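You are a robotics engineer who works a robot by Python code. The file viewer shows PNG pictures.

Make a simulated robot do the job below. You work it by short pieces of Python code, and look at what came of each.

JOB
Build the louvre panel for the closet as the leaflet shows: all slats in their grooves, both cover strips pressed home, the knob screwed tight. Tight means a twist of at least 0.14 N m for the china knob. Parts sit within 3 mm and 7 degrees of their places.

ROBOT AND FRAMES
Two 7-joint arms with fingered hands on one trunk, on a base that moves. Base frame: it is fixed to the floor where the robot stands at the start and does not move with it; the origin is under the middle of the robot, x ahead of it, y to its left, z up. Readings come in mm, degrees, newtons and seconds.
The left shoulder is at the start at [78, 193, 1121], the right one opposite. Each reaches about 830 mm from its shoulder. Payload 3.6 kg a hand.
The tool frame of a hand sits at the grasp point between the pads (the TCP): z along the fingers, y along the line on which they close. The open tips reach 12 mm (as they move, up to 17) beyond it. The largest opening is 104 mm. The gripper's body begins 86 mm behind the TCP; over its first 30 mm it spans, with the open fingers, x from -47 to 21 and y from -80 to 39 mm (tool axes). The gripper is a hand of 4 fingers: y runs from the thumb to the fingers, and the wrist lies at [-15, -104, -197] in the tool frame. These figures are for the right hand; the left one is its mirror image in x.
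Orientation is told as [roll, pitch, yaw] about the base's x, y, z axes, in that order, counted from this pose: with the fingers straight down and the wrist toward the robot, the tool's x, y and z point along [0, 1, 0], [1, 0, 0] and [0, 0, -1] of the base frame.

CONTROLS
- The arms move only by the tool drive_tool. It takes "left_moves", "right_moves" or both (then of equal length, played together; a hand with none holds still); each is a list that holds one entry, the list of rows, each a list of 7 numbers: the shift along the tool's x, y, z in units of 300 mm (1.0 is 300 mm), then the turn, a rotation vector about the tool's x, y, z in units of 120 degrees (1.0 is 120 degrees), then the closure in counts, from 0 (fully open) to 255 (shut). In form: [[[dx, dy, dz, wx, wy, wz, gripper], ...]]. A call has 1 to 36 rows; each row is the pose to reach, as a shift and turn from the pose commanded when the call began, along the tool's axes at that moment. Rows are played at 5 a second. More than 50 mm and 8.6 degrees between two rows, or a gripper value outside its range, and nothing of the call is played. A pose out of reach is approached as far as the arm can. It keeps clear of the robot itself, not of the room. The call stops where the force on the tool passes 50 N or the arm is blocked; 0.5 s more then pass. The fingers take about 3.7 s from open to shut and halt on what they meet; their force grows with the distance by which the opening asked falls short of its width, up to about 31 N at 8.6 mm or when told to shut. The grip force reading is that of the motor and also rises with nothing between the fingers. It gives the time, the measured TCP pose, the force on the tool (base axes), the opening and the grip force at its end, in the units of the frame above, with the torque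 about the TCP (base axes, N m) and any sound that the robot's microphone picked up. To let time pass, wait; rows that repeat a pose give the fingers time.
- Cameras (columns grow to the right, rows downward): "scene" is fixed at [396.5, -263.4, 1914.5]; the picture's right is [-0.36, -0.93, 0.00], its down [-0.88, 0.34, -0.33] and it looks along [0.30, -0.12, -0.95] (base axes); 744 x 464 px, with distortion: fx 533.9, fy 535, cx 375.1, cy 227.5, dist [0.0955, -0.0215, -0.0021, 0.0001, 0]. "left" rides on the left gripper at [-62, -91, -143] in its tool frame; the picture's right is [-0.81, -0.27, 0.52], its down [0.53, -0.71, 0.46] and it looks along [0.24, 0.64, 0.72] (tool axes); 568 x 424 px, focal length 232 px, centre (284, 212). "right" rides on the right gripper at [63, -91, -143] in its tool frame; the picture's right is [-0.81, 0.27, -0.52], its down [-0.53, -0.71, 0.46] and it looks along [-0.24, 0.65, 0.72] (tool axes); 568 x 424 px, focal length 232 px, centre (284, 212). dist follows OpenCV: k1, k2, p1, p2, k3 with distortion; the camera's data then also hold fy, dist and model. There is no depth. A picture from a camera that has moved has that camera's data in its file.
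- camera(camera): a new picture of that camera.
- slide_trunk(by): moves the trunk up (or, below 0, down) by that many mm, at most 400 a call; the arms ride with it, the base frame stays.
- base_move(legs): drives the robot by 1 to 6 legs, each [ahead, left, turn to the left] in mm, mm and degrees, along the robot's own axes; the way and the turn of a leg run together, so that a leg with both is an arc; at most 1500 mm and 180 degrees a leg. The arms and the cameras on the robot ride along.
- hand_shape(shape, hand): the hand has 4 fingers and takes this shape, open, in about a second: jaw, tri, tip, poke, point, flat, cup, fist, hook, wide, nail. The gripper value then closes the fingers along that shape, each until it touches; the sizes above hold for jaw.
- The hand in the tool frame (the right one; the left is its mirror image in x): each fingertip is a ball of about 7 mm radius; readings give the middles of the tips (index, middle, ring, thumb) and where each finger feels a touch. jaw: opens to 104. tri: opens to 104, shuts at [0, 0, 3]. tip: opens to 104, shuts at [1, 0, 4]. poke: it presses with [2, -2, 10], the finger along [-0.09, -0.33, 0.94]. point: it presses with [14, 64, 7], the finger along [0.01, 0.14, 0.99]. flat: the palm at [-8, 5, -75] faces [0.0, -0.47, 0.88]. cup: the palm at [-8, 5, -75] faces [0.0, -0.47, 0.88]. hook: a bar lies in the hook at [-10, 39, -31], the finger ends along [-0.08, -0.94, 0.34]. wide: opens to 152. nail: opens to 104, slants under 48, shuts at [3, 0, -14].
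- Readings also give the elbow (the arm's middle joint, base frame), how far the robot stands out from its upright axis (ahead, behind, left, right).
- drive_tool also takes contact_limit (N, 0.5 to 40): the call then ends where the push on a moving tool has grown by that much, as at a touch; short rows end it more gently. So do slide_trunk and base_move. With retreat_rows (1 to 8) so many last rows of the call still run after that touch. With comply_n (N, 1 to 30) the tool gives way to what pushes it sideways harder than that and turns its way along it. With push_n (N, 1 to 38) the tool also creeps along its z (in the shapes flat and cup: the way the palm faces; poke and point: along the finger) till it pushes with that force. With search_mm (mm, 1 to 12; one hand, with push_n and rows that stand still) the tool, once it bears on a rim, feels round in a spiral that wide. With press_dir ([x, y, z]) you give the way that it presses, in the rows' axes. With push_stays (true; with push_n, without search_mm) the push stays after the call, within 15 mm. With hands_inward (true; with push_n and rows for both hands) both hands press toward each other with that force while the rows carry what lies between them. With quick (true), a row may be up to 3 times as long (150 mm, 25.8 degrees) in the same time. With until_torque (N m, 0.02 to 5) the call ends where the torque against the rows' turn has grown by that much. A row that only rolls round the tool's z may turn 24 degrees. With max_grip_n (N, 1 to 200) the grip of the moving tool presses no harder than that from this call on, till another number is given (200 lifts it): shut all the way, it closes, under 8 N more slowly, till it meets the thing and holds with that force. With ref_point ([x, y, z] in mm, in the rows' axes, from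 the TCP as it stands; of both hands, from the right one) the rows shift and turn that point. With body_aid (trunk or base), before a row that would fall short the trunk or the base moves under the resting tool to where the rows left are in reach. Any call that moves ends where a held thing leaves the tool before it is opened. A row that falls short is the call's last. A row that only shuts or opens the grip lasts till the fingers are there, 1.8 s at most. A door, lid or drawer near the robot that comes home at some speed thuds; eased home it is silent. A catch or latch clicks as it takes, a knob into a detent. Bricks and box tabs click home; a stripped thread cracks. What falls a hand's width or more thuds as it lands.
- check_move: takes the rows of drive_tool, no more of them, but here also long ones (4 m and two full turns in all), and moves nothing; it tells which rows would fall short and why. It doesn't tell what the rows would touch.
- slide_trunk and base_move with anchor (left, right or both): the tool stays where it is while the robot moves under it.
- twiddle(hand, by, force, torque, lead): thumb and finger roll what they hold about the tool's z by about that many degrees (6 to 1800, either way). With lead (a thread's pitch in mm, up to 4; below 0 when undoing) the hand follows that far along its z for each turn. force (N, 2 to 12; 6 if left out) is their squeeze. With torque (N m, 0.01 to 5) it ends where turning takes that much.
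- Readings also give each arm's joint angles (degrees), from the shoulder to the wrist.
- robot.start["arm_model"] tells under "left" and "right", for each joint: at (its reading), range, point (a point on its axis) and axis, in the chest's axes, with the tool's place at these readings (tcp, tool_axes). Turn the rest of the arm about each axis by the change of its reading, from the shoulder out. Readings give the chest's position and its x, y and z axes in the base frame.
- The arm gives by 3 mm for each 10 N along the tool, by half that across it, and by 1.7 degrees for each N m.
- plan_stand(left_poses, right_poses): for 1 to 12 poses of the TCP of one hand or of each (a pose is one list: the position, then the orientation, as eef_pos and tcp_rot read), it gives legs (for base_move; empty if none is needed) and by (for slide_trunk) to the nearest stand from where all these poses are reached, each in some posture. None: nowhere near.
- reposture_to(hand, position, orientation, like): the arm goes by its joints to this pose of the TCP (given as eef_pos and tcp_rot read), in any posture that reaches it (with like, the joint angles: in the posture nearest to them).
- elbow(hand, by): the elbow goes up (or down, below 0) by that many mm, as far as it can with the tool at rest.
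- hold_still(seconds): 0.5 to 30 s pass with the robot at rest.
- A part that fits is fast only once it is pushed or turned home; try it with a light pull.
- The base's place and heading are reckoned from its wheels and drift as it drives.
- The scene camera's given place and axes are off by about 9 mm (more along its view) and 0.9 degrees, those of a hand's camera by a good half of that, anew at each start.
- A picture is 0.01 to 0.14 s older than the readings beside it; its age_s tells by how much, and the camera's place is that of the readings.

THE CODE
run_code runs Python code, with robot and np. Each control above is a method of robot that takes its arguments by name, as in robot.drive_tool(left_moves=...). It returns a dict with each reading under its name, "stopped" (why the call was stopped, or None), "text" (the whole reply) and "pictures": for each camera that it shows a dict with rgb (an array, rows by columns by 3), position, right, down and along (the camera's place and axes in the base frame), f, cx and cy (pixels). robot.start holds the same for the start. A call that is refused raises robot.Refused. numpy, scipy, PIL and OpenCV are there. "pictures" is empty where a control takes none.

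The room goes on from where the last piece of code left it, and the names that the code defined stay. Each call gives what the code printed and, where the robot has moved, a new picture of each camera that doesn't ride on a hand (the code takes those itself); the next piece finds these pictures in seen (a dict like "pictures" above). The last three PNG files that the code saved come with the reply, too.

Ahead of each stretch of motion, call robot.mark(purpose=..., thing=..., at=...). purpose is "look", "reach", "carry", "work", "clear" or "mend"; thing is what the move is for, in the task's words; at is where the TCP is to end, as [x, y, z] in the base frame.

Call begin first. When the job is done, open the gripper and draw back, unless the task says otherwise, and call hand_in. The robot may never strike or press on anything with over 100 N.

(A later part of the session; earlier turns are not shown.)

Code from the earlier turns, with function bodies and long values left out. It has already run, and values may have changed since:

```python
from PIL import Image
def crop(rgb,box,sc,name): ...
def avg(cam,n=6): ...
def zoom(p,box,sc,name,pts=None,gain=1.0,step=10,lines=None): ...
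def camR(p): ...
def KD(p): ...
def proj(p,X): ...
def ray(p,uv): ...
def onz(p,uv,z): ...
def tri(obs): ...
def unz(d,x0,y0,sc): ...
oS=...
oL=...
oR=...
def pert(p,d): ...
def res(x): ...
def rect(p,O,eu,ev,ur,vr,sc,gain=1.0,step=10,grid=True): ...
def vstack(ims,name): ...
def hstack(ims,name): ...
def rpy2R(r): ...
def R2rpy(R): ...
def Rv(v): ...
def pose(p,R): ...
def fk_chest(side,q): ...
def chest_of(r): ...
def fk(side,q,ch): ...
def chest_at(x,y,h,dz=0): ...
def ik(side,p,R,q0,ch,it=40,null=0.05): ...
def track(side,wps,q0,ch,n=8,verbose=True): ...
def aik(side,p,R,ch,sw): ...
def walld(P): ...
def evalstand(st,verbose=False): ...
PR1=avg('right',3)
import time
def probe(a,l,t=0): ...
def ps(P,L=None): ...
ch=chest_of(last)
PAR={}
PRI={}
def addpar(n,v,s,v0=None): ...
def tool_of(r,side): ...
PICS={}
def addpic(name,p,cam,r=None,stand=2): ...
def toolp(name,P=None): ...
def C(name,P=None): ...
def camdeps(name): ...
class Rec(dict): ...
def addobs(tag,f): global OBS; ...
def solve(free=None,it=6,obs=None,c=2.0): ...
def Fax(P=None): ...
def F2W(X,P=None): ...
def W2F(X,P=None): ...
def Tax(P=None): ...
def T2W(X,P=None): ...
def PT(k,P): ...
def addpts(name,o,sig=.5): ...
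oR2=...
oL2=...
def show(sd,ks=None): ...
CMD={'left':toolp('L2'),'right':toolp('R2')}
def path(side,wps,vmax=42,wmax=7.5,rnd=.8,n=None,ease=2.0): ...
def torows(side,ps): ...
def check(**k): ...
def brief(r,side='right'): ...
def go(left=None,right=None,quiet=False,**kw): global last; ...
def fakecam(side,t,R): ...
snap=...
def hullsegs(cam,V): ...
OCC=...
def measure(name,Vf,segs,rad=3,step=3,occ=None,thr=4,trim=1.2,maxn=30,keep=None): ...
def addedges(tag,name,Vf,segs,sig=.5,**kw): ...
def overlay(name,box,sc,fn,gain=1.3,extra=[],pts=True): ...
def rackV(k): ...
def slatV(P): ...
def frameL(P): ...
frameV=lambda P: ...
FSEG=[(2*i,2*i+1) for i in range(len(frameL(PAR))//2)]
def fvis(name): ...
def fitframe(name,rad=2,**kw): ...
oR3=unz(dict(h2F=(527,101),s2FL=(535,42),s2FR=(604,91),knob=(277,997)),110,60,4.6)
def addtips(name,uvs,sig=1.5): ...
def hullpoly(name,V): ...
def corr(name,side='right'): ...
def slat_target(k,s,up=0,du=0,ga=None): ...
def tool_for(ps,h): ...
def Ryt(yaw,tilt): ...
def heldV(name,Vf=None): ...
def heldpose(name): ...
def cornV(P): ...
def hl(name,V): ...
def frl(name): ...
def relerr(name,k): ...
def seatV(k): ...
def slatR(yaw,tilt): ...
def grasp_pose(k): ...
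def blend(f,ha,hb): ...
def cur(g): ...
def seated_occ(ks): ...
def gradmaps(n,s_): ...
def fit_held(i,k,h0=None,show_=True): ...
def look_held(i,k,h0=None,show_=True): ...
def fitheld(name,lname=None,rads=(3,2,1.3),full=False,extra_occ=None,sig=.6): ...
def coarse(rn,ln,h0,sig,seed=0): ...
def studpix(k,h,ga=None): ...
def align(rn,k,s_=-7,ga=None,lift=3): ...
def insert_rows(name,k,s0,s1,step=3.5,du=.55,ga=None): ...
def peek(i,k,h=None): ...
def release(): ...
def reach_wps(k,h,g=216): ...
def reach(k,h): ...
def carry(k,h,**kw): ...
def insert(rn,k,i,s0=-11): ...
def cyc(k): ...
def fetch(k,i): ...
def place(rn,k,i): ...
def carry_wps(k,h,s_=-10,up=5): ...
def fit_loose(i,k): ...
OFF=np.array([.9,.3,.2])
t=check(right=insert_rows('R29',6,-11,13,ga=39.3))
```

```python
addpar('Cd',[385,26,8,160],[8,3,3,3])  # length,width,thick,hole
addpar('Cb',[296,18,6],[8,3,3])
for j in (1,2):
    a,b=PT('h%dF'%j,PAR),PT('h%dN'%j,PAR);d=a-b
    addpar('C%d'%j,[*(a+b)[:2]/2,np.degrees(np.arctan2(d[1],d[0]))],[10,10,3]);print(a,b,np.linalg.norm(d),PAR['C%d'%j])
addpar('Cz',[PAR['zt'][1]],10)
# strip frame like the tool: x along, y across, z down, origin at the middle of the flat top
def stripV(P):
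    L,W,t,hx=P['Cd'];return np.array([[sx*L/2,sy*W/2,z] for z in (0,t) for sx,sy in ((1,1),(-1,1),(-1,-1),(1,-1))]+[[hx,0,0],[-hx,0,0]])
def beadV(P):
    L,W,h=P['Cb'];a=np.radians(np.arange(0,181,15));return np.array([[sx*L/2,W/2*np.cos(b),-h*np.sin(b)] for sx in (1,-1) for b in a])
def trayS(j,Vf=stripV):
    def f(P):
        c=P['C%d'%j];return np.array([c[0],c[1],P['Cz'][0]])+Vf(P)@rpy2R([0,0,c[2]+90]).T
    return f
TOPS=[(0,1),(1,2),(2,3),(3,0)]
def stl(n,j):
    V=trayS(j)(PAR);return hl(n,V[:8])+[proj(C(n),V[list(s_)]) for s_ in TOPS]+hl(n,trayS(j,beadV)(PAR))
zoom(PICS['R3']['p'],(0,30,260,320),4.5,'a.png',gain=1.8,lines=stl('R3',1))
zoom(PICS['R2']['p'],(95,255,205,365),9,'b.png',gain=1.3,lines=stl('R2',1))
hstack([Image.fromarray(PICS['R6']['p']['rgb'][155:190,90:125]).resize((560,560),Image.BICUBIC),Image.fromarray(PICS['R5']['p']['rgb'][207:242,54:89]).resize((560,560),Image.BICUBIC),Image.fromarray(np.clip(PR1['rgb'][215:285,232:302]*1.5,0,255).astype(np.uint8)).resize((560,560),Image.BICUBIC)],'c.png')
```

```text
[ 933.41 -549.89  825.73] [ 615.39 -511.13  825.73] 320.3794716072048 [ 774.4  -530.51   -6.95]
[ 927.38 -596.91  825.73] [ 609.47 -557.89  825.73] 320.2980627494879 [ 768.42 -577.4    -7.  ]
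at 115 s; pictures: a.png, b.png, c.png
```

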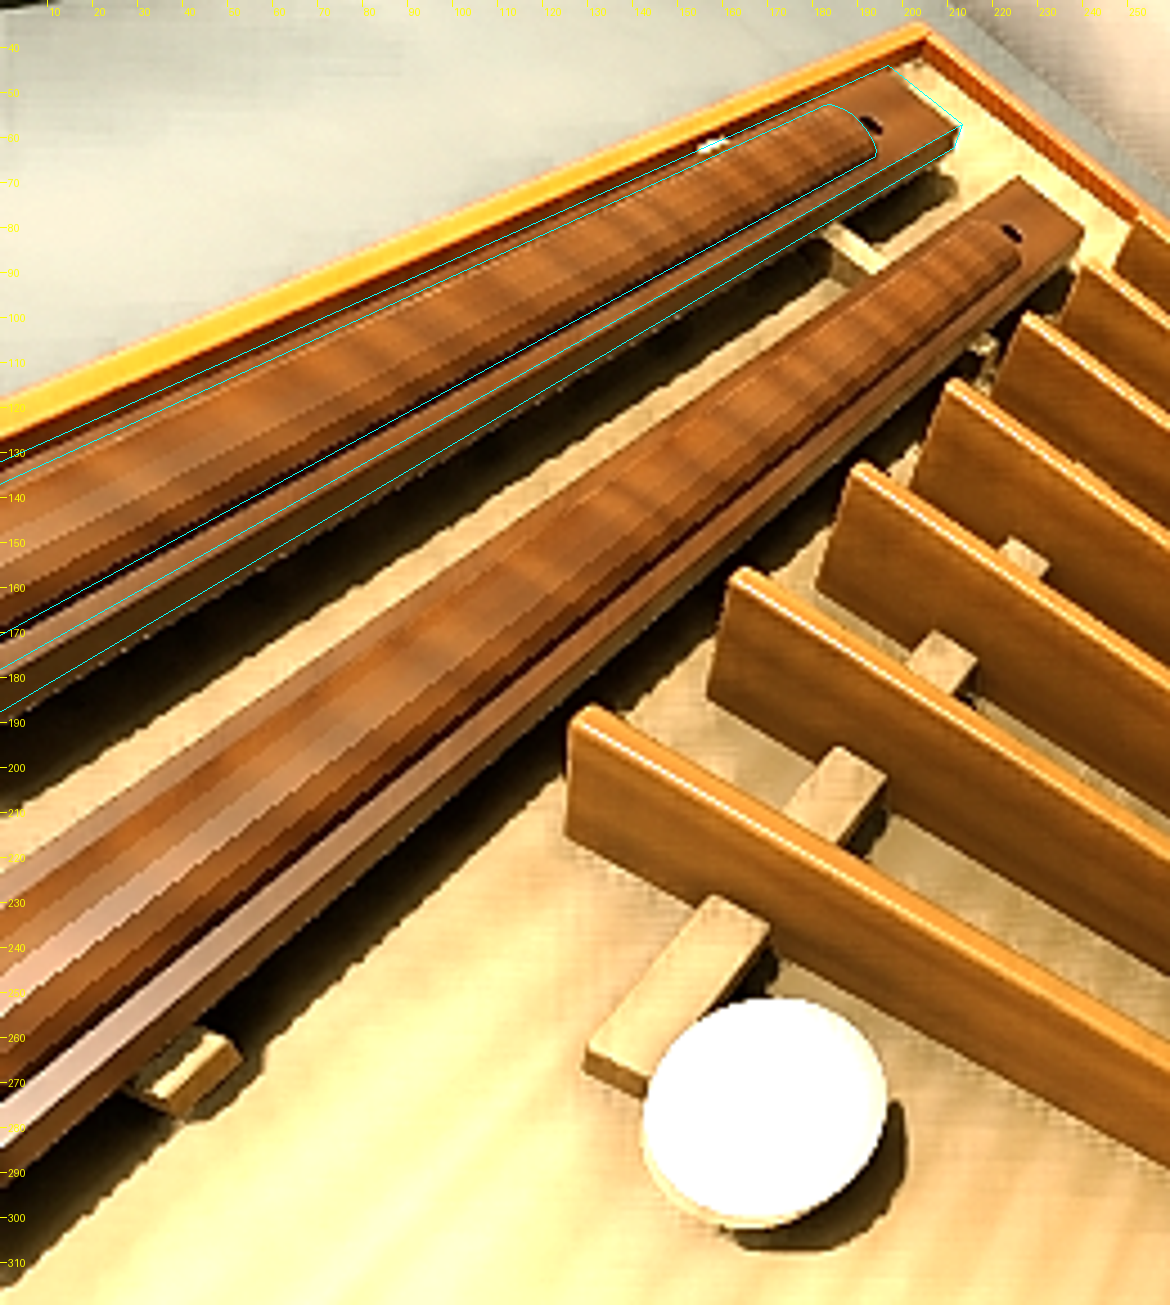

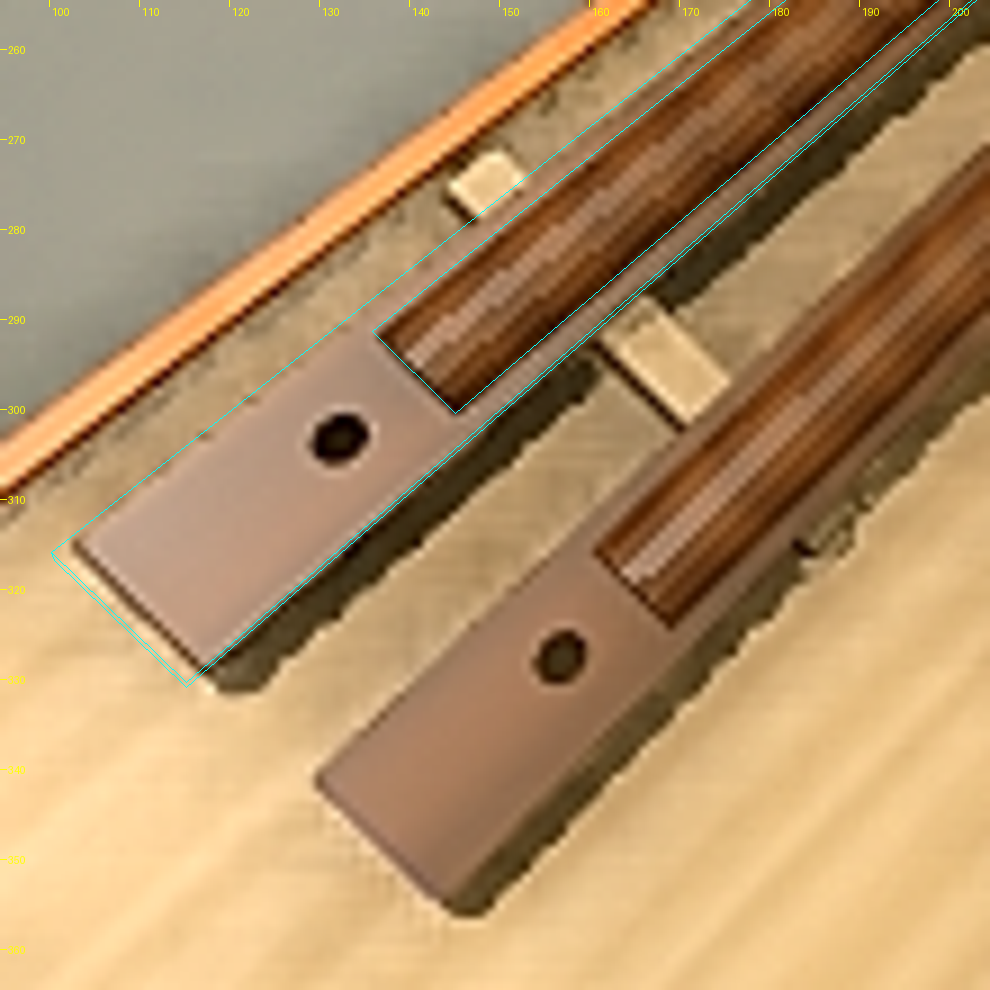

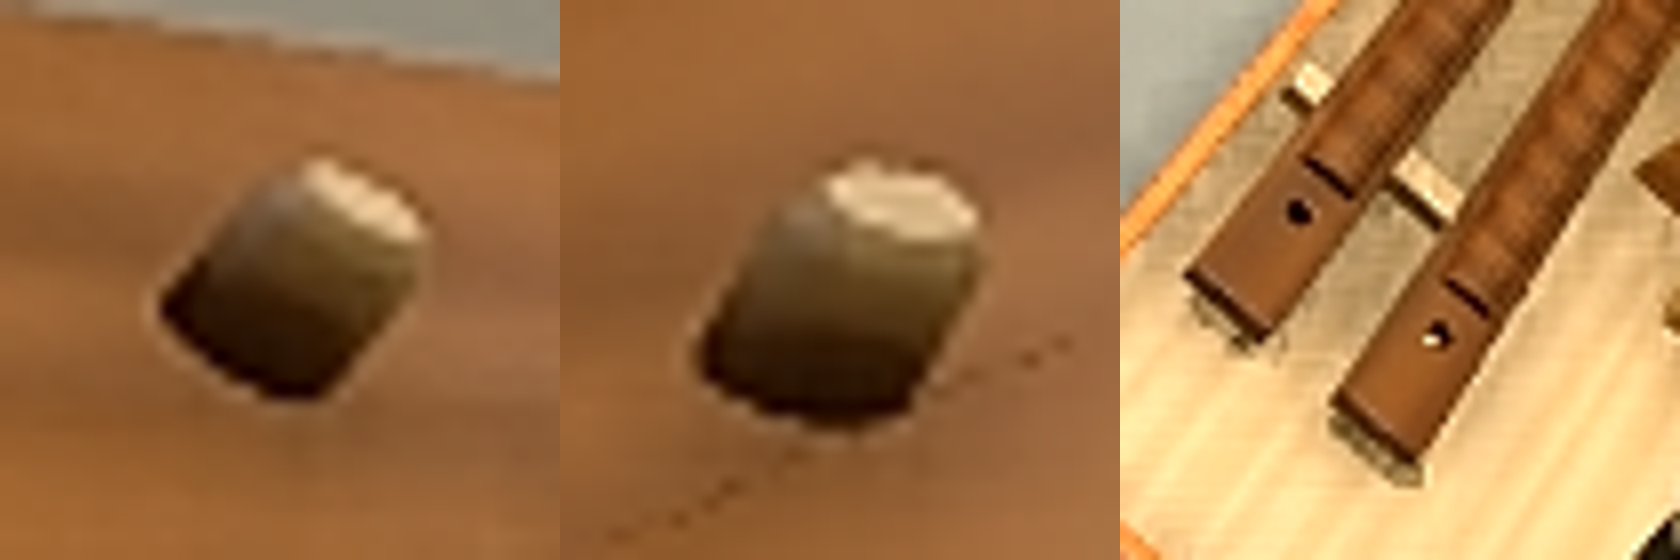

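```python
PAR['Cd'][:]=[380,26,10,160]
def addholes(n,o):
    ks=[k for k in o if k[0]=='h']
    addobs('holes@'+n,lambda P:np.concatenate([(proj(C(n,P),trayS(int(k[1]))(P)[8 if k[2]=='N' else 9])[0]-o[k])/.4 for k in ks]))
for n,o in (('S0',oS),('L0',oL),('R0',oR),('L2',oL2),('R2',oR2),('R3',oR3)): addholes(n,o)
def stripsegs(n,V):
    s_={tuple(sorted(map(int,x))) for x in hullsegs(C(n),V[:8])}|{tuple(sorted(x)) for x in TOPS};return sorted(s_)
addpar('dw',[160,124,4,3,8,2.5],[2,2,.5,.5,1.5,1])  # u,v,r,r top,height,taper
def dowelV(su,sv):
    def f(P):
        u,v,r0,r1,h,tp=P['dw'];a=np.radians(np.arange(0,360,30))
        return F2W([[su*u+r_*np.cos(b),sv*v+r_*np.sin(b),z] for r_,z in ((r0,0),(r0,h-tp),(r1,h)) for b in a],P)
    return f
for rad in (2,1.3):
    for n in ('R2','R3','R4','S0','L2','R9'):
        for j in (1,2):
            V=trayS(j)(PAR);addedges('st%d'%j,n,trayS(j),stripsegs(n,V),rad=rad,occ=[hullpoly(n,trayS(j,beadV)(PAR))],maxn=12,sig=1)
    for n in ('R5','R6','R7'):
        addedges('dwNR',n,dowelV(1,-1),hullsegs(C(n),dowelV(1,-1)(PAR)),rad=rad+.5,trim=.2,step=1.5,sig=.6)
    if rad==2:
        fitframe('R7',2,occ=[hullpoly('R7',heldV('R7')(PAR))])
    sd=solve(['Cd','C1','C2','Cz','dw','e_R9','e_R7','e_R4'],it=4)
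show(sd)
addpar('rim',[31,6,813.4],[3,2,3])
def rimV(P):
    c=P['C1'];o,w,z=P['rim'];return np.array([c[0],c[1],0])+np.array([[x,y,0] for y in (o,o-w) for x in (-240,240)])@rpy2R([0,0,P['T'][3]+90]).T+[0,0,z]
for rad in (2,1.3):
    for n in ('R2','R3','R4','S0','L2','L0'): addedges('rim',n,rimV,[(0,1),(2,3)],rad=rad,maxn=12,sig=1)
    sd=solve(['rim'])
show(sd)
overlay('R4',(0,0,260,260),4,'a.png',gain=1.8,pts=False);overlay('R6',(85,150,130,195),14,'b.png')
def strip_target(sv,z): return F2W([0,sv*PAR['dw'][1],PAR['Cd'][2]+z]),rpy2R([0,0,PAR['F'][3]])
def strip_tray(j): c=PAR['C%d'%j];return np.array([c[0],c[1],PAR['Cz'][0]]),rpy2R([0,0,c[2]+90])
hs=np.array([0,-1.5,-1.5,0,-4,7.])
print(np.array([[6,22,3.9],[-11,22,3.7],[-27,23,0],[0,-23,2.6]])@Rv(hs[3:]))
for nm,ps_ in (('g1',strip_tray(1)),('g2',strip_tray(2)),('far',strip_target(1,5)),('near',strip_target(-1,5))):
    p,R=tool_for(ps_,hs);Q,M,El,d=aik('right',p,R,ch,[70,90,110]);print(nm,p,R2rpy(R),np.round(Q[0]).astype(int).tolist(),np.round(Q[1]).astype(int).tolist(),robot.plan_stand(right_poses=[pose(p,R)])['text'].replace('\n',' '))
```

```text
Cd [381.49  25.92   9.53 160.41] +- [0.4  0.12 0.2  0.23]
C1 [ 774.42 -530.73   -6.88] +- [0.2  0.09 0.05]
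C2 [ 768.68 -577.73   -6.94] +- [0.22 0.09 0.04]
Cz [824.79] +- [0.15]
dw [159.48 123.86   2.98   2.23   7.46   2.37] +- [0.14 0.08 0.05 0.14 0.13 0.33]
e_R9 [ 0.08 -0.42 -0.46 -0.03  0.    0.  ] +- [0.62 0.24 0.39 0.06 0.05 0.05]
e_R7 [-0.49  0.1  -0.13 -0.    0.05 -0.07] +- [0.13 0.23 0.09 0.03 0.03 0.05]
e_R4 [-0.12  0.02  0.32  0.01  0.02 -0.01] +- [0.24 0.14 0.27 0.05 0.05 0.04]
rim [ 31.62   5.58 813.72] +- [0.16 0.21 0.16]
[[  8.89  21.09   3.38]
 [ -7.95  23.16   4.36]
 [-23.93  26.12   1.78]
 [ -2.62 -22.84   2.69]]
g1 [ 774.31 -529.22  823.3 ] [ 3.99 -0.24 90.11] [[69, 63, -32, 78, 104, -88, -75], [93, 70, -70, 78, 120, -76, -80], [128, 69, -119, 78, 138, -66, -89]] [[69, 63, -32, 78, -76, 88, 105], [93, 70, -70, 78, -60, 76, 100], [128, 69, -119, 78, -42, 66, 91]] legs: [] by: -100.0
g2 [ 768.58 -576.22  823.3 ] [ 3.99 -0.24 90.05] [[67, 65, -28, 72, 105, -92, -82], [89, 72, -66, 72, 121, -81, -87], [127, 72, -118, 72, 139, -72, -95]] [[67, 65, -28, 72, -75, 92, 98], [89, 72, -66, 72, -59, 81, 93], [127, 72, -118, 72, -41, 72, 85]] legs: [] by: -200.0
far [ 879.81 -219.38  853.16] [ 3.99 -0.24 -2.4 ] [[98, 28, -70, 91, 36, -82, 72], [114, 30, -92, 91, 47, -72, 83], [129, 27, -114, 91, 56, -61, 93]] [[98, 28, -70, 91, -144, 82, -108], [114, 30, -92, 91, -133, 72, -97], [129, 27, -114, 91, -124, 61, -87]] legs: [] by: 0.0
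near [ 635.42 -178.96  853.16] [ 3.99 -0.24 -2.4 ] [[95, 21, -84, 133, 32, -116, 109], [114, 21, -100, 133, 44, -104, 125], [132, 15, -115, 133, 52, -90, 137]] [[95, 21, -84, 133, -148, 116, -71], [114, 21, -100, 133, -136, 104, -55], [132, 15, -115, 133, -128, 90, -43]] legs: [] by: 0.0
at 115 s; pictures: scene, a.png, b.png
```

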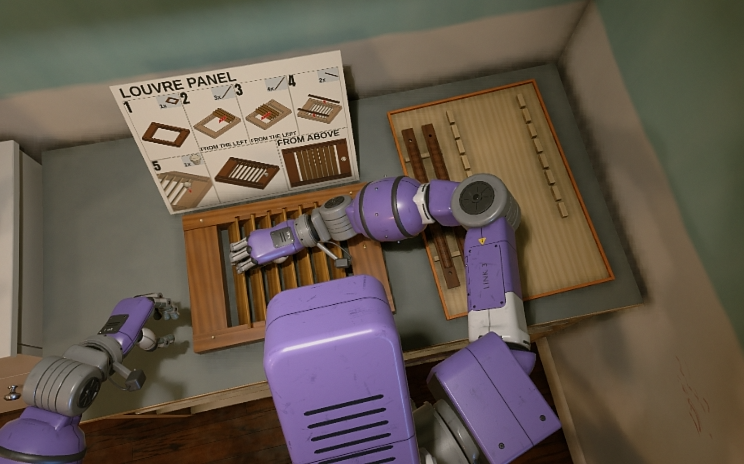

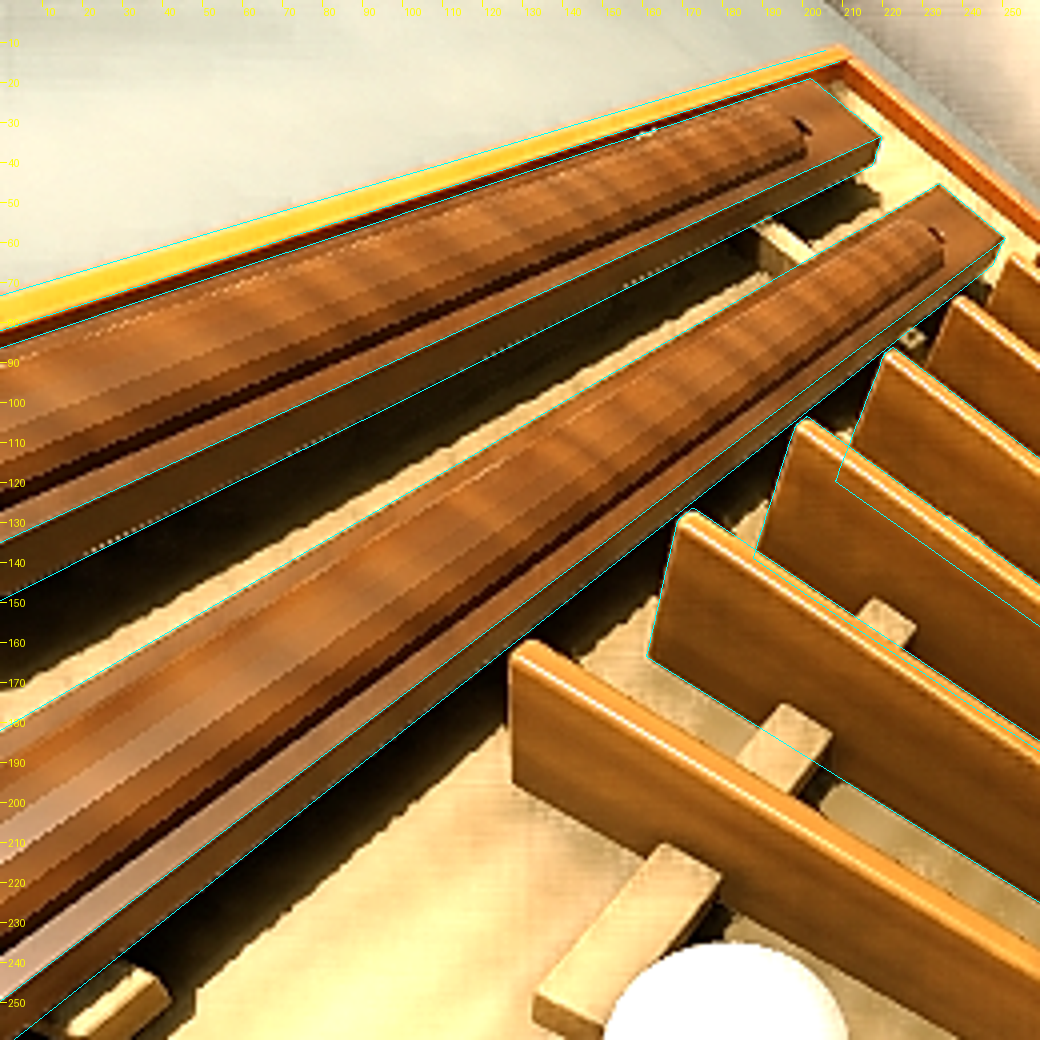

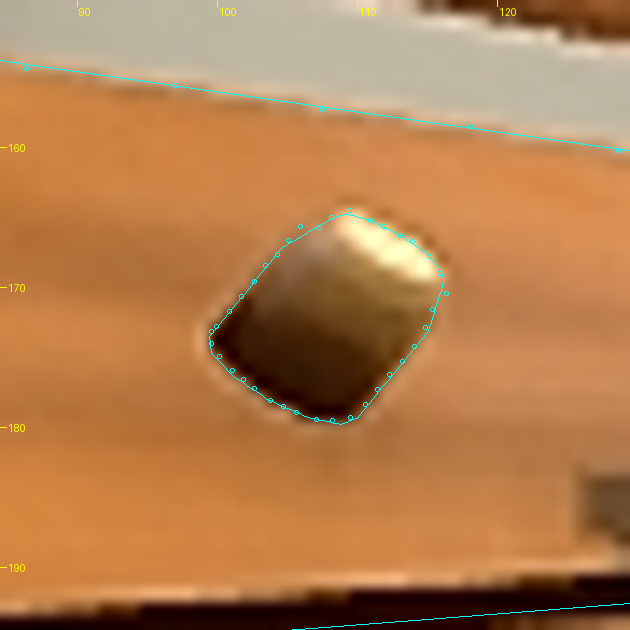

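```python
hs=np.array([0,-.3,.3,0,-4,4.])
p0,R0_=CMD['right'];pb=p0+[-3,-90,70]
pg,Rg_=tool_for(strip_tray(1),hs);pf,Rf_=tool_for(strip_target(1,8),hs);pn,Rn_=tool_for(strip_target(-1,8),hs)
print(check(right=[(pb,R0_,200),(pg+[0,0,70],Rg_,200),(pg,Rg_,200),(pg+[0,0,70],Rg_,200),(pf+[0,0,30],Rf_,200),(pf,Rf_,200)]))
print(check(right=[(pb,R0_,200),(pg+[0,0,70],Rg_,200),(pg,Rg_,200),(pg+[0,0,70],Rg_,200),(pn+[0,0,30],Rn_,200),(pn,Rn_,200)]))
Rb=rpy2R([-4,-30,92])
Q,M,El,d=aik('right',pb,Rb,ch,[115,120,125]);print(np.round(Q[3]),El);qa=Q[3,1]
for sw in (85,100):
    Q,M,El,d=aik('right',pg+[0,0,75],Rg_,ch,[sw]);qb=Q[1,0];print(qb)
    for f in np.linspace(0,1,9):
        p,R,pts,_=fk('right',qa+(qb-qa)*f,ch);print(np.round(p),np.round(R2rpy(R)),'elbow',np.round(pts[3]),'wrist',np.round(pts[5]))
```

```text
right hand would fall short: row 5, 6 (row 5: joint 2 at its end (1 is at the shoulder); short by 145.0 mm and 41.0 degrees; another posture of the arm reaches the last pose; with body_aid the robot looks for a place from which the rows are in reach)
right fingertips at the last pose, as now bent (base frame): [[894.0, -214.0, 855.0], [892.0, -231.0, 853.0], [891.0, -248.0, 856.0], [865.0, -217.0, 855.0]]
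right hand would fall short: row 5, 6 (row 5: joint 1, 2 at its end (1 is at the shoulder); short by 40.0 mm and 10.0 degrees; another posture of the arm reaches the last pose; with body_aid the robot looks for a place from which the rows are in reach)
right fingertips at the last pose, as now bent (base frame): [[649.0, -174.0, 854.0], [648.0, -191.0, 853.0], [646.0, -208.0, 856.0], [621.0, -177.0, 855.0]]
[[-40. 131.  52. 102.   6.  29.  75.]
 [-36. 133.  45. 102.  16.  30.  67.]
 [-32. 136.  40. 102.  26.  31.  59.]] [[ 605.96 -607.74 1173.33]
 [ 608.12 -598.97 1189.71]
 [ 610.07 -588.8  1205.27]]
[101.6   73.89 -68.91  82.35 -59.39  81.94 109.51]
[ 765. -215.  934.] [ -4. -30.  92.] elbow [ 608. -599. 1190.] wrist [ 772. -404. 1053.]
[ 806. -321.  968.] [-11. -23.  90.] elbow [ 561. -639. 1226.] wrist [ 782. -495. 1107.]
[ 816. -423.  996.] [-15. -19.  85.] elbow [ 509. -675. 1236.] wrist [ 768. -582. 1145.]
[ 804. -504. 1002.] [-15. -18.  80.] elbow [ 464. -704. 1221.] wrist [ 742. -655. 1156.]
[ 783. -556.  986.] [-12. -17.  76.] elbow [ 435. -723. 1188.] wrist [ 720. -704. 1143.]
[ 765. -575.  956.] [ -7. -17.  75.] elbow [ 428. -731. 1148.] wrist [ 715. -724. 1115.]
[ 758. -568.  924.] [ -2. -15.  77.] elbow [ 443. -728. 1112.] wrist [ 731. -716. 1089.]
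[ 761. -547.  903.] [ 2. -9. 82.] elbow [ 474. -716. 1091.] wrist [ 762. -684. 1080.]
[ 774. -531.  900.] [ 4. -0. 87.] elbow [ 514. -696. 1092.] wrist [ 798. -637. 1096.]
[ 136.03   73.66 -113.68   82.35  -47.07   73.75  103.26]
[ 765. -215.  934.] [ -4. -30.  92.] elbow [ 608. -599. 1190.] wrist [ 772. -404. 1053.]
[ 814. -344.  968.] [-12. -22.  87.] elbow [ 552. -642. 1236.] wrist [ 779. -512. 1112.]
[ 822. -463.  996.] [-15. -19.  79.] elbow [ 490. -681. 1245.] wrist [ 754. -614. 1147.]
[ 801. -549.  995.] [-14. -19.  72.] elbow [ 440. -711. 1223.] wrist [ 718. -693. 1145.]
[ 776. -586.  967.] [ -9. -21.  67.] elbow [ 414. -729. 1182.] wrist [ 695. -735. 1113.]
[ 761. -580.  929.] [ -4. -22.  68.] elbow [ 417. -734. 1138.] wrist [ 699. -739. 1073.]
[ 758. -550.  899.] [  1. -20.  73.] elbow [ 445. -727. 1110.] wrist [ 727. -713. 1049.]
[ 763. -526.  888.] [  3. -13.  81.] elbow [ 484. -713. 1109.] wrist [ 765. -673. 1056.]
[ 774. -531.  900.] [ 4. -0. 87.] elbow [ 517. -695. 1138.] wrist [ 798. -637. 1096.]
at 115 s; pictures: scene
```

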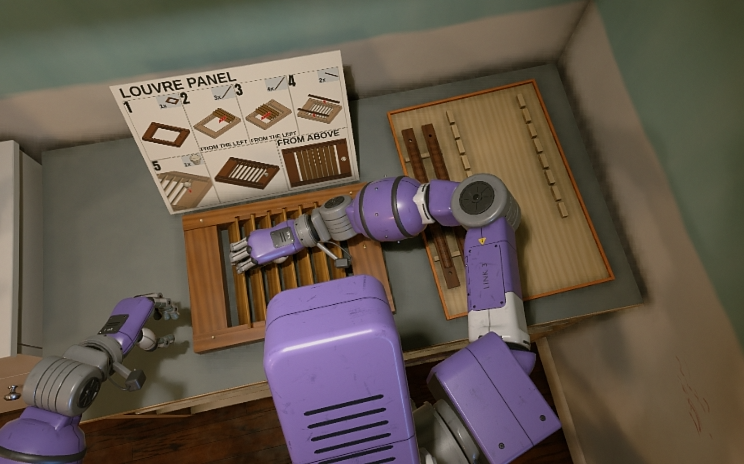

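```python
robot.mark(purpose='clear',thing='slat',at=pb.tolist())
r=go(right=path('right',[(p0+R0_@[0,0,-14]+[0,0,12],R0_,None,.6),(pb,Rb,181)]),quiet=True);assert not r['stopped']
pa=pg+[0,0,70]-OFF;Q,M,El,d=aik('right',pa,Rg_,ch,[85])
robot.mark(purpose='reach',thing='cover strip',at=pa.tolist())
r=last=robot.reposture_to(hand='right',position=pa.tolist(),orientation=R2rpy(Rg_).tolist(),like=Q[1,0].tolist())
CMD['right']=(pa,Rg_);brief(r)
snap('R32');snap('L32','left');corr('R32');addpic('S32',avg('scene',4),'scene')
zoom(PICS['R32']['p'],(0,0,568,424),2.4,'a.png',gain=1.4,step=50,lines=stl('R32',1)+stl('R32',2)+frl('R32'))
```

```text
right t 120.8 pos [773.9, -531.3, 895.9] cmd [ 773.56 -530.73  894.89] fk [ 772.32 -531.54  895.31] rot [4.1, -0.4, 87.2] cmd [ 4.   -0.14 87.11]
  F [-0.2, -0.4, -0.4] M [-0.02, -0.01, 0.0] w 28.6 gf 0.0 tips [[6.0, 21.9, 4.0], [-10.7, 22.2, 4.1], [-27.4, 23.0, 1.4], [-1.0, -22.9, 2.7]] q [96.8, 73.8, -63.7, 82.6, -60.5, 82.4, 109.5] elbow [513.4, -695.4, 1088.7]
at 121 s; pictures: scene, a.png
```

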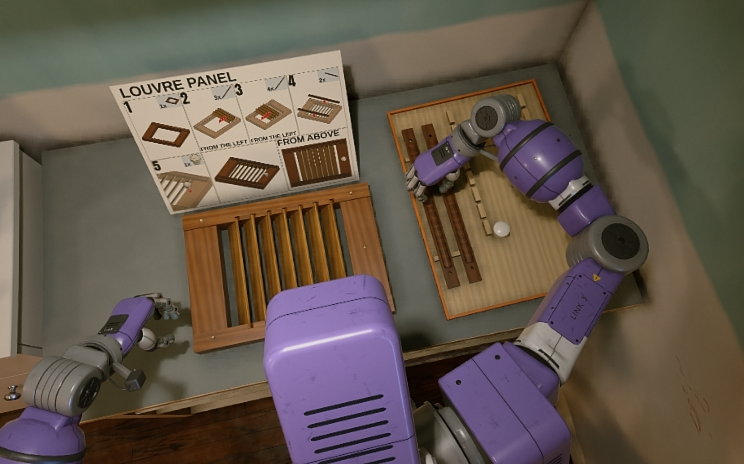

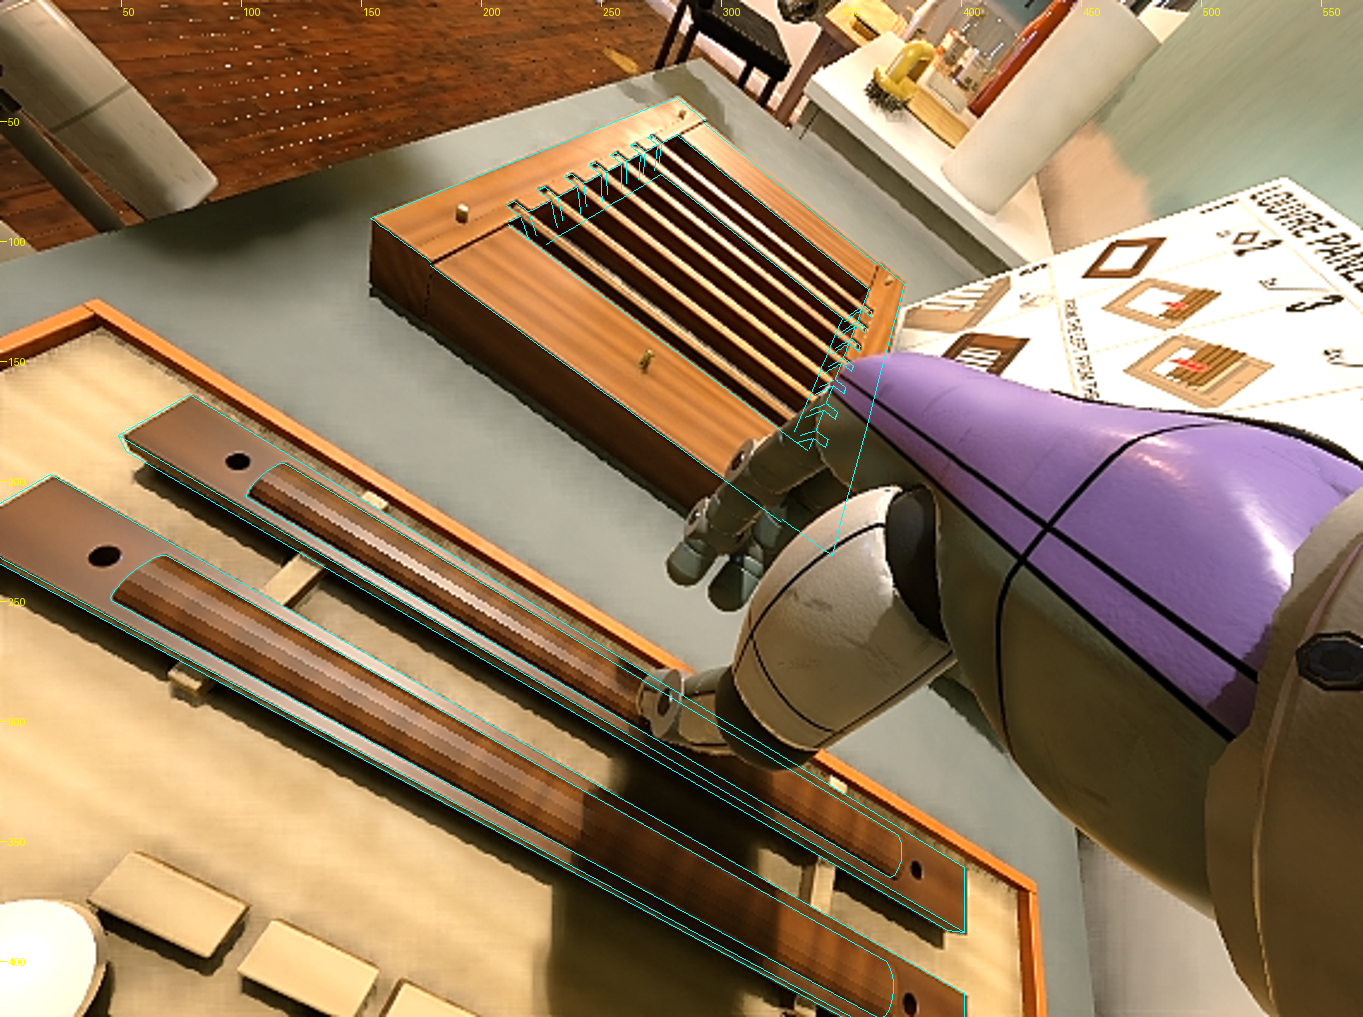

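```python
addpar('hr',[3.5],1)
def holeV(P):
    a=np.radians(np.arange(0,360,30));return np.array([[sx*P['Cd'][3]+P['hr'][0]*1.02*np.cos(b),P['hr'][0]*1.02*np.sin(b),0] for sx in (1,-1) for b in a])
HSEG=[(o+i,o+(i+1)%12) for o in (0,12) for i in range(12)]
FL_=frameL(PAR);FSEG2=[(i,j) for i,j in FSEG if (FL_[i,2]>-3 and FL_[j,2]>-3) or abs(FL_[i,1])>140]
def fitframe2(n,rad=2,**kw): return addedges('fr',n,frameV,FSEG2,rad=rad,keep=fvis(n),maxn=20,thr=6,**kw)
def fitdowels(n,which,rad=2,**kw):
    for su,sv in which:
        V=dowelV(su,sv)(PAR)
        if ((V-C(n)['position'])@C(n)['along']).min()>30: addedges('dw%d%d'%(su,sv),n,dowelV(su,sv),hullsegs(C(n),V),rad=rad,trim=.1,step=1.5,sig=.8,**kw)
OCC0=OCC['right'].copy()
OCC['right']=np.array([(568,185),(480,160),(375,142),(345,152),(302,184),(283,210),(274,238),(282,247),(298,258),(298,272),(268,272),(262,290),(272,311),(302,318),(320,325),(342,319),(396,280),(420,330),(500,395),(505,424),(568,424)],np.float32)
addobs('same',lambda P:np.array([(P['Cd'][3]-P['dw'][0])/.03,(P['pin'][0]-P['dw'][0])/.1,(P['pin'][1]-P['dw'][1])/.1]));PAR['Cd'][3]=PAR['dw'][0]=PAR['pin'][0]=160
addpts('R32',unz(dict(stud=(647,361),tNL=(95,298)),0,0,2.4),.8)
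t0=time.time()
for rad in (2.5,1.5):
    n='R32'
    for j in (1,2):
        V=trayS(j)(PAR);addedges('st%d'%j,n,trayS(j),stripsegs(n,V),rad=min(rad,2),occ=[hullpoly(n,trayS(j,beadV)(PAR))],maxn=16,sig=.8)
        for n2 in ('R32','R2'): addedges('ho%d'%j,n2,trayS(j,holeV),HSEG,rad=rad,trim=.05,sig=.6)
    fitframe2(n,min(rad,2),sig=.8);fitdowels(n,[(1,-1),(-1,-1),(-1,1)],1.5);addedges('rim',n,rimV,[(0,1),(2,3)],rad=rad,maxn=12,sig=1)
    fitframe2('L32',1.5,sig=1.2);fitdowels('L32',[(-1,-1)],1.5)
    sd=solve(it=3)
print(time.time()-t0)
show(sd,['m_right','m_left','F','Fd','G','Sd','Cd','C1','C2','Cz','hr','dw','pin','rim','e_R32','e_L32'])
overlay('R32',(20,150,140,260),9,'a.png',pts=False);overlay('R32',(145,30,390,190),5,'b.png',pts=False,gain=1.2)
```

```text
3.5006866455078125
m_right [-0.52 -1.29  5.58  0.35  0.05 -0.09] +- [0.31 0.24 0.25 0.03 0.04 0.02]
m_left [ 0.52  0.04 -0.65 -0.07  0.02  0.04] +- [0.47 0.44 0.47 0.04 0.04 0.04]
F [ 756.67 -199.32  840.33   -9.38] +- [0.29 0.3  0.33 0.05]
Fd [199.87 144.99 110.82 132.35  38.94   2.12] +- [0.19 0.15 0.12 0.14 0.11 0.05]
G [14.65 33.97  9.11  9.98 39.3 ] +- [0.07 0.04 0.07 0.06 0.2 ]
Sd [238.08  40.19   4.87] +- [0.26 0.09 0.05]
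Cd [380.01  25.8    9.53 159.99] +- [0.46 0.1  0.19 0.17]
C1 [ 774.96 -530.77   -6.93] +- [0.34 0.3  0.05]
C2 [ 769.22 -577.62   -6.99] +- [0.35 0.32 0.05]
Cz [825.19] +- [0.38]
hr [3.44] +- [0.07]
dw [159.97 123.91   2.92   2.25   7.55   2.28] +- [0.17 0.16 0.04 0.14 0.12 0.33]
pin [160.01 123.92   6.19 166.17   3.51] +- [0.19 0.18 0.48 0.51 0.68]
rim [ 31.61   5.56 814.07] +- [0.18 0.19 0.4 ]
e_R32 [-0.43  0.08 -1.01 -0.07  0.    0.01] +- [0.32 0.31 0.25 0.03 0.05 0.03]
e_L32 [ 0.01  0.11 -0.09 -0.02 -0.    0.01] +- [0.26 0.26 0.38 0.05 0.05 0.04]
at 121 s; pictures: a.png, b.png
```

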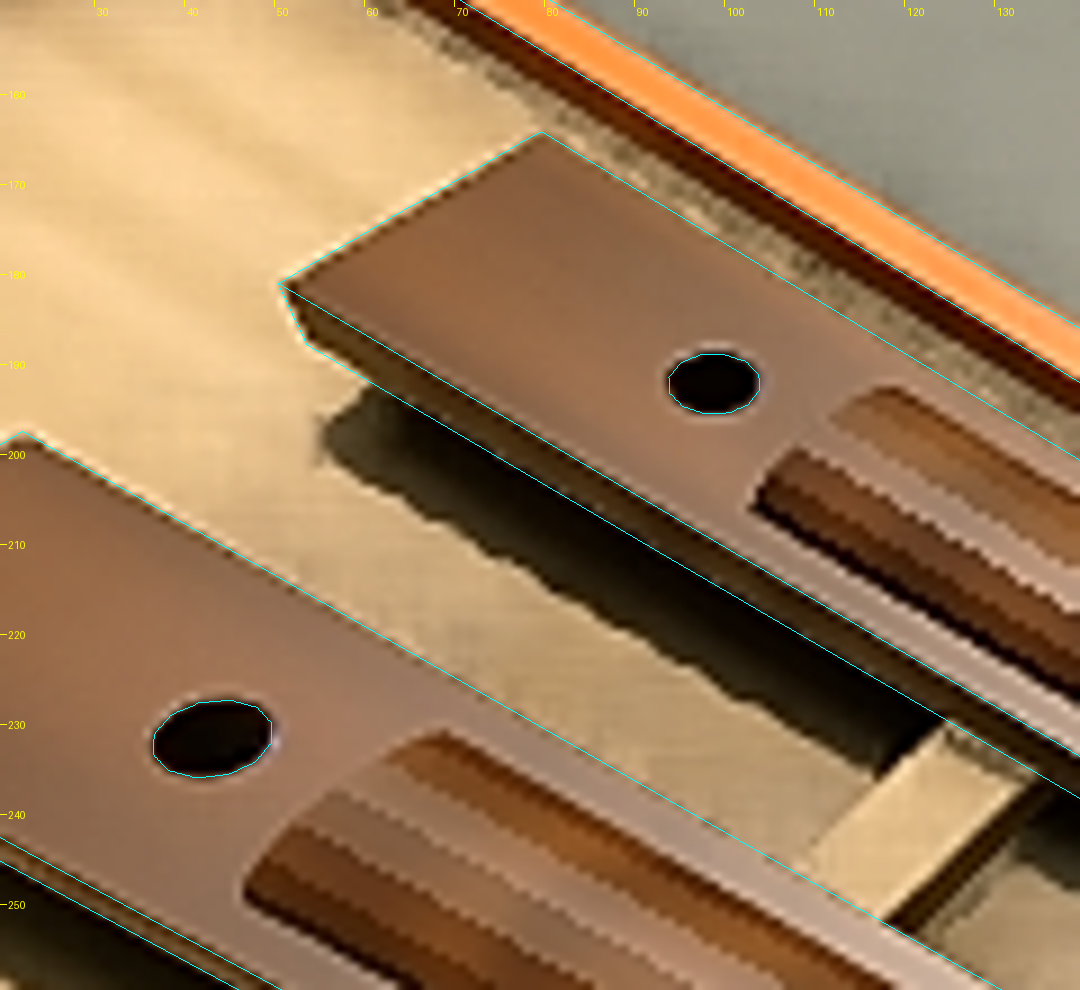

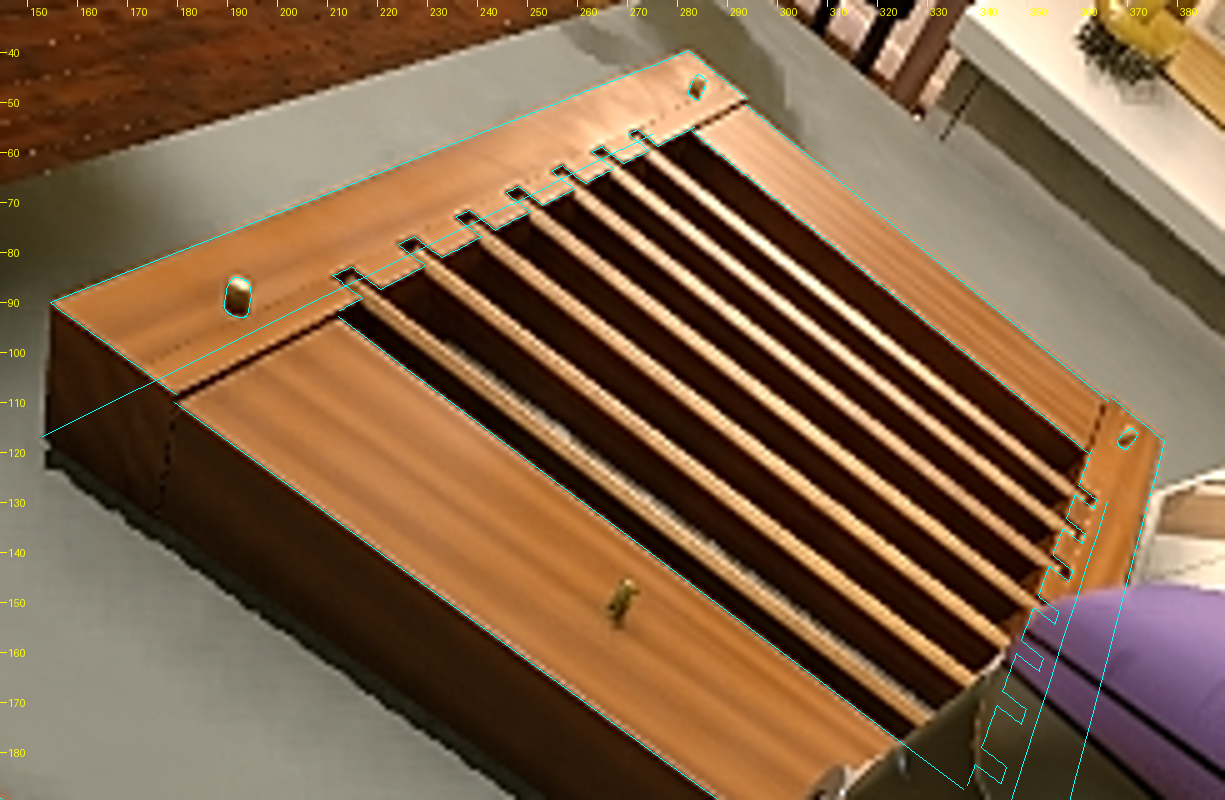

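```python
cf=corr('R32');pg,Rg_=cf(*tool_for(strip_tray(1),hs));print(pg,R2rpy(Rg_))
robot.mark(purpose='reach',thing='cover strip',at=pg.tolist())
r=go(right=path('right',[(pg+[0,0,22],Rg_,181,.6),(pg,Rg_,181,.16)],rnd=.5))
snap('R33');corr('R33')
zoom(PICS['R33']['p'],(60,100,470,390),3.2,'a.png',gain=1.6,step=20,lines=hl('R33',trayS(1)(PAR)[:8])+hl('R33',trayS(2)(PAR)[:8]))
```

```text
[ 775.5  -530.01  825.89] [ 3.88 -0.02 87.  ]
right t 122.7 pos [776.3, -530.4, 826.5] cmd [ 775.5  -530.01  825.89] fk [ 774.28 -531.14  826.21] rot [4.1, -0.3, 87.1] cmd [ 3.88 -0.02 87.  ]
  F [-0.2, 0.2, -1.0] M [-0.01, 0.03, 0.01] w 28.6 gf 0.1 tips [[6.0, 21.9, 4.0], [-10.7, 22.2, 4.1], [-27.4, 23.0, 1.4], [-1.0, -22.9, 2.7]] q [89.5, 71.3, -65.6, 79.0, -60.8, 75.5, 102.9] elbow [519.4, -690.5, 1065.9]
  > right joints allow a turn about the tool's z of: [50.0, -300.0]
at 123 s; pictures: scene, a.png
```

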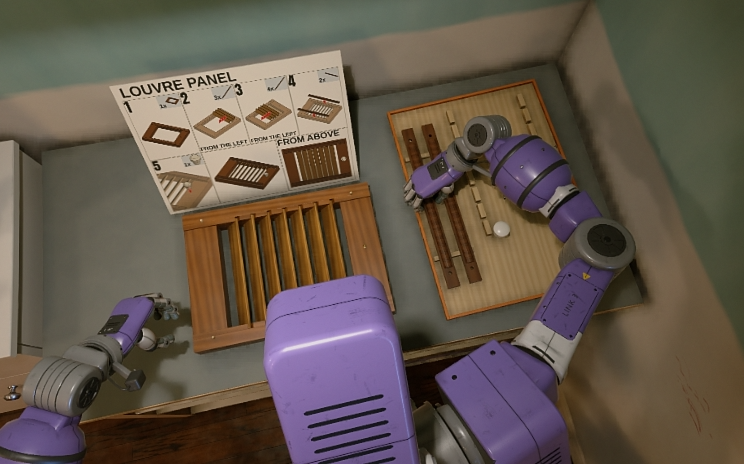

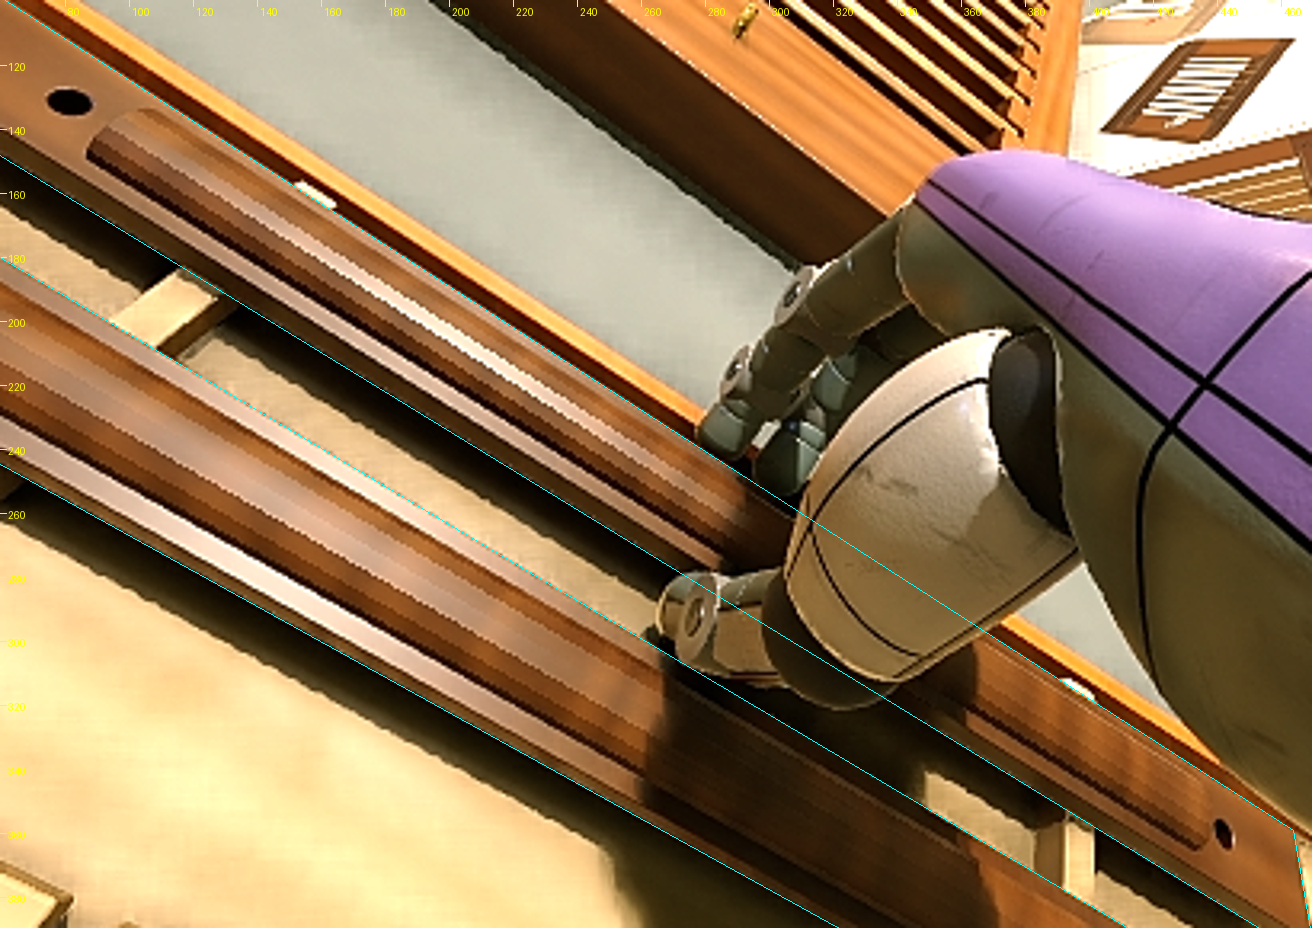

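```python
r=go(right=[(pg+[0,0,-1.2],Rg_,184),(pg+[0,0,-2],Rg_,187),(pg+[0,0,-2],Rg_,255),(pg+[0,0,-2],Rg_,255)],max_grip_n=12)
snap('R34');corr('R34')
zoom(PICS['R34']['p'],(0,60,500,410),2.6,'a.png',gain=1.6,step=20,lines=hl('R34',trayS(1)(PAR)[:8])+hl('R34',trayS(2)(PAR)[:8]))
```

```text
right t 124.3 pos [775.9, -530.4, 824.6] cmd [ 775.5  -530.01  823.89] fk [ 774.71 -531.36  824.43] rot [4.1, -0.3, 87.1] cmd [ 3.88 -0.02 87.  ]
  F [0.2, 0.4, 0.4] M [0.02, 0.02, 0.03] w 19.4 gf 12.2 tips [[5.5, 16.8, 3.8], [-11.5, 15.5, 4.1], [-28.0, 14.3, 0.4], [2.0, -19.5, 2.3]] q [89.3, 71.2, -65.6, 78.8, -60.8, 75.3, 102.7] elbow [517.9, -687.3, 1064.6]
  > left_mean force: [-0.1, -0.2, 0.29]
  > right_mean force: [0.15, -0.06, 0.1]
  > right_touch: [[6.6, 12.5, 3.9], [-11.4, 10.3, 4.5], [-27.0, 9.7, 1.1], [0.5, -13.8, 2.8]]
  > right joints allow a turn about the tool's z of: [50.0, -300.0]
at 124 s; pictures: scene, a.png
```

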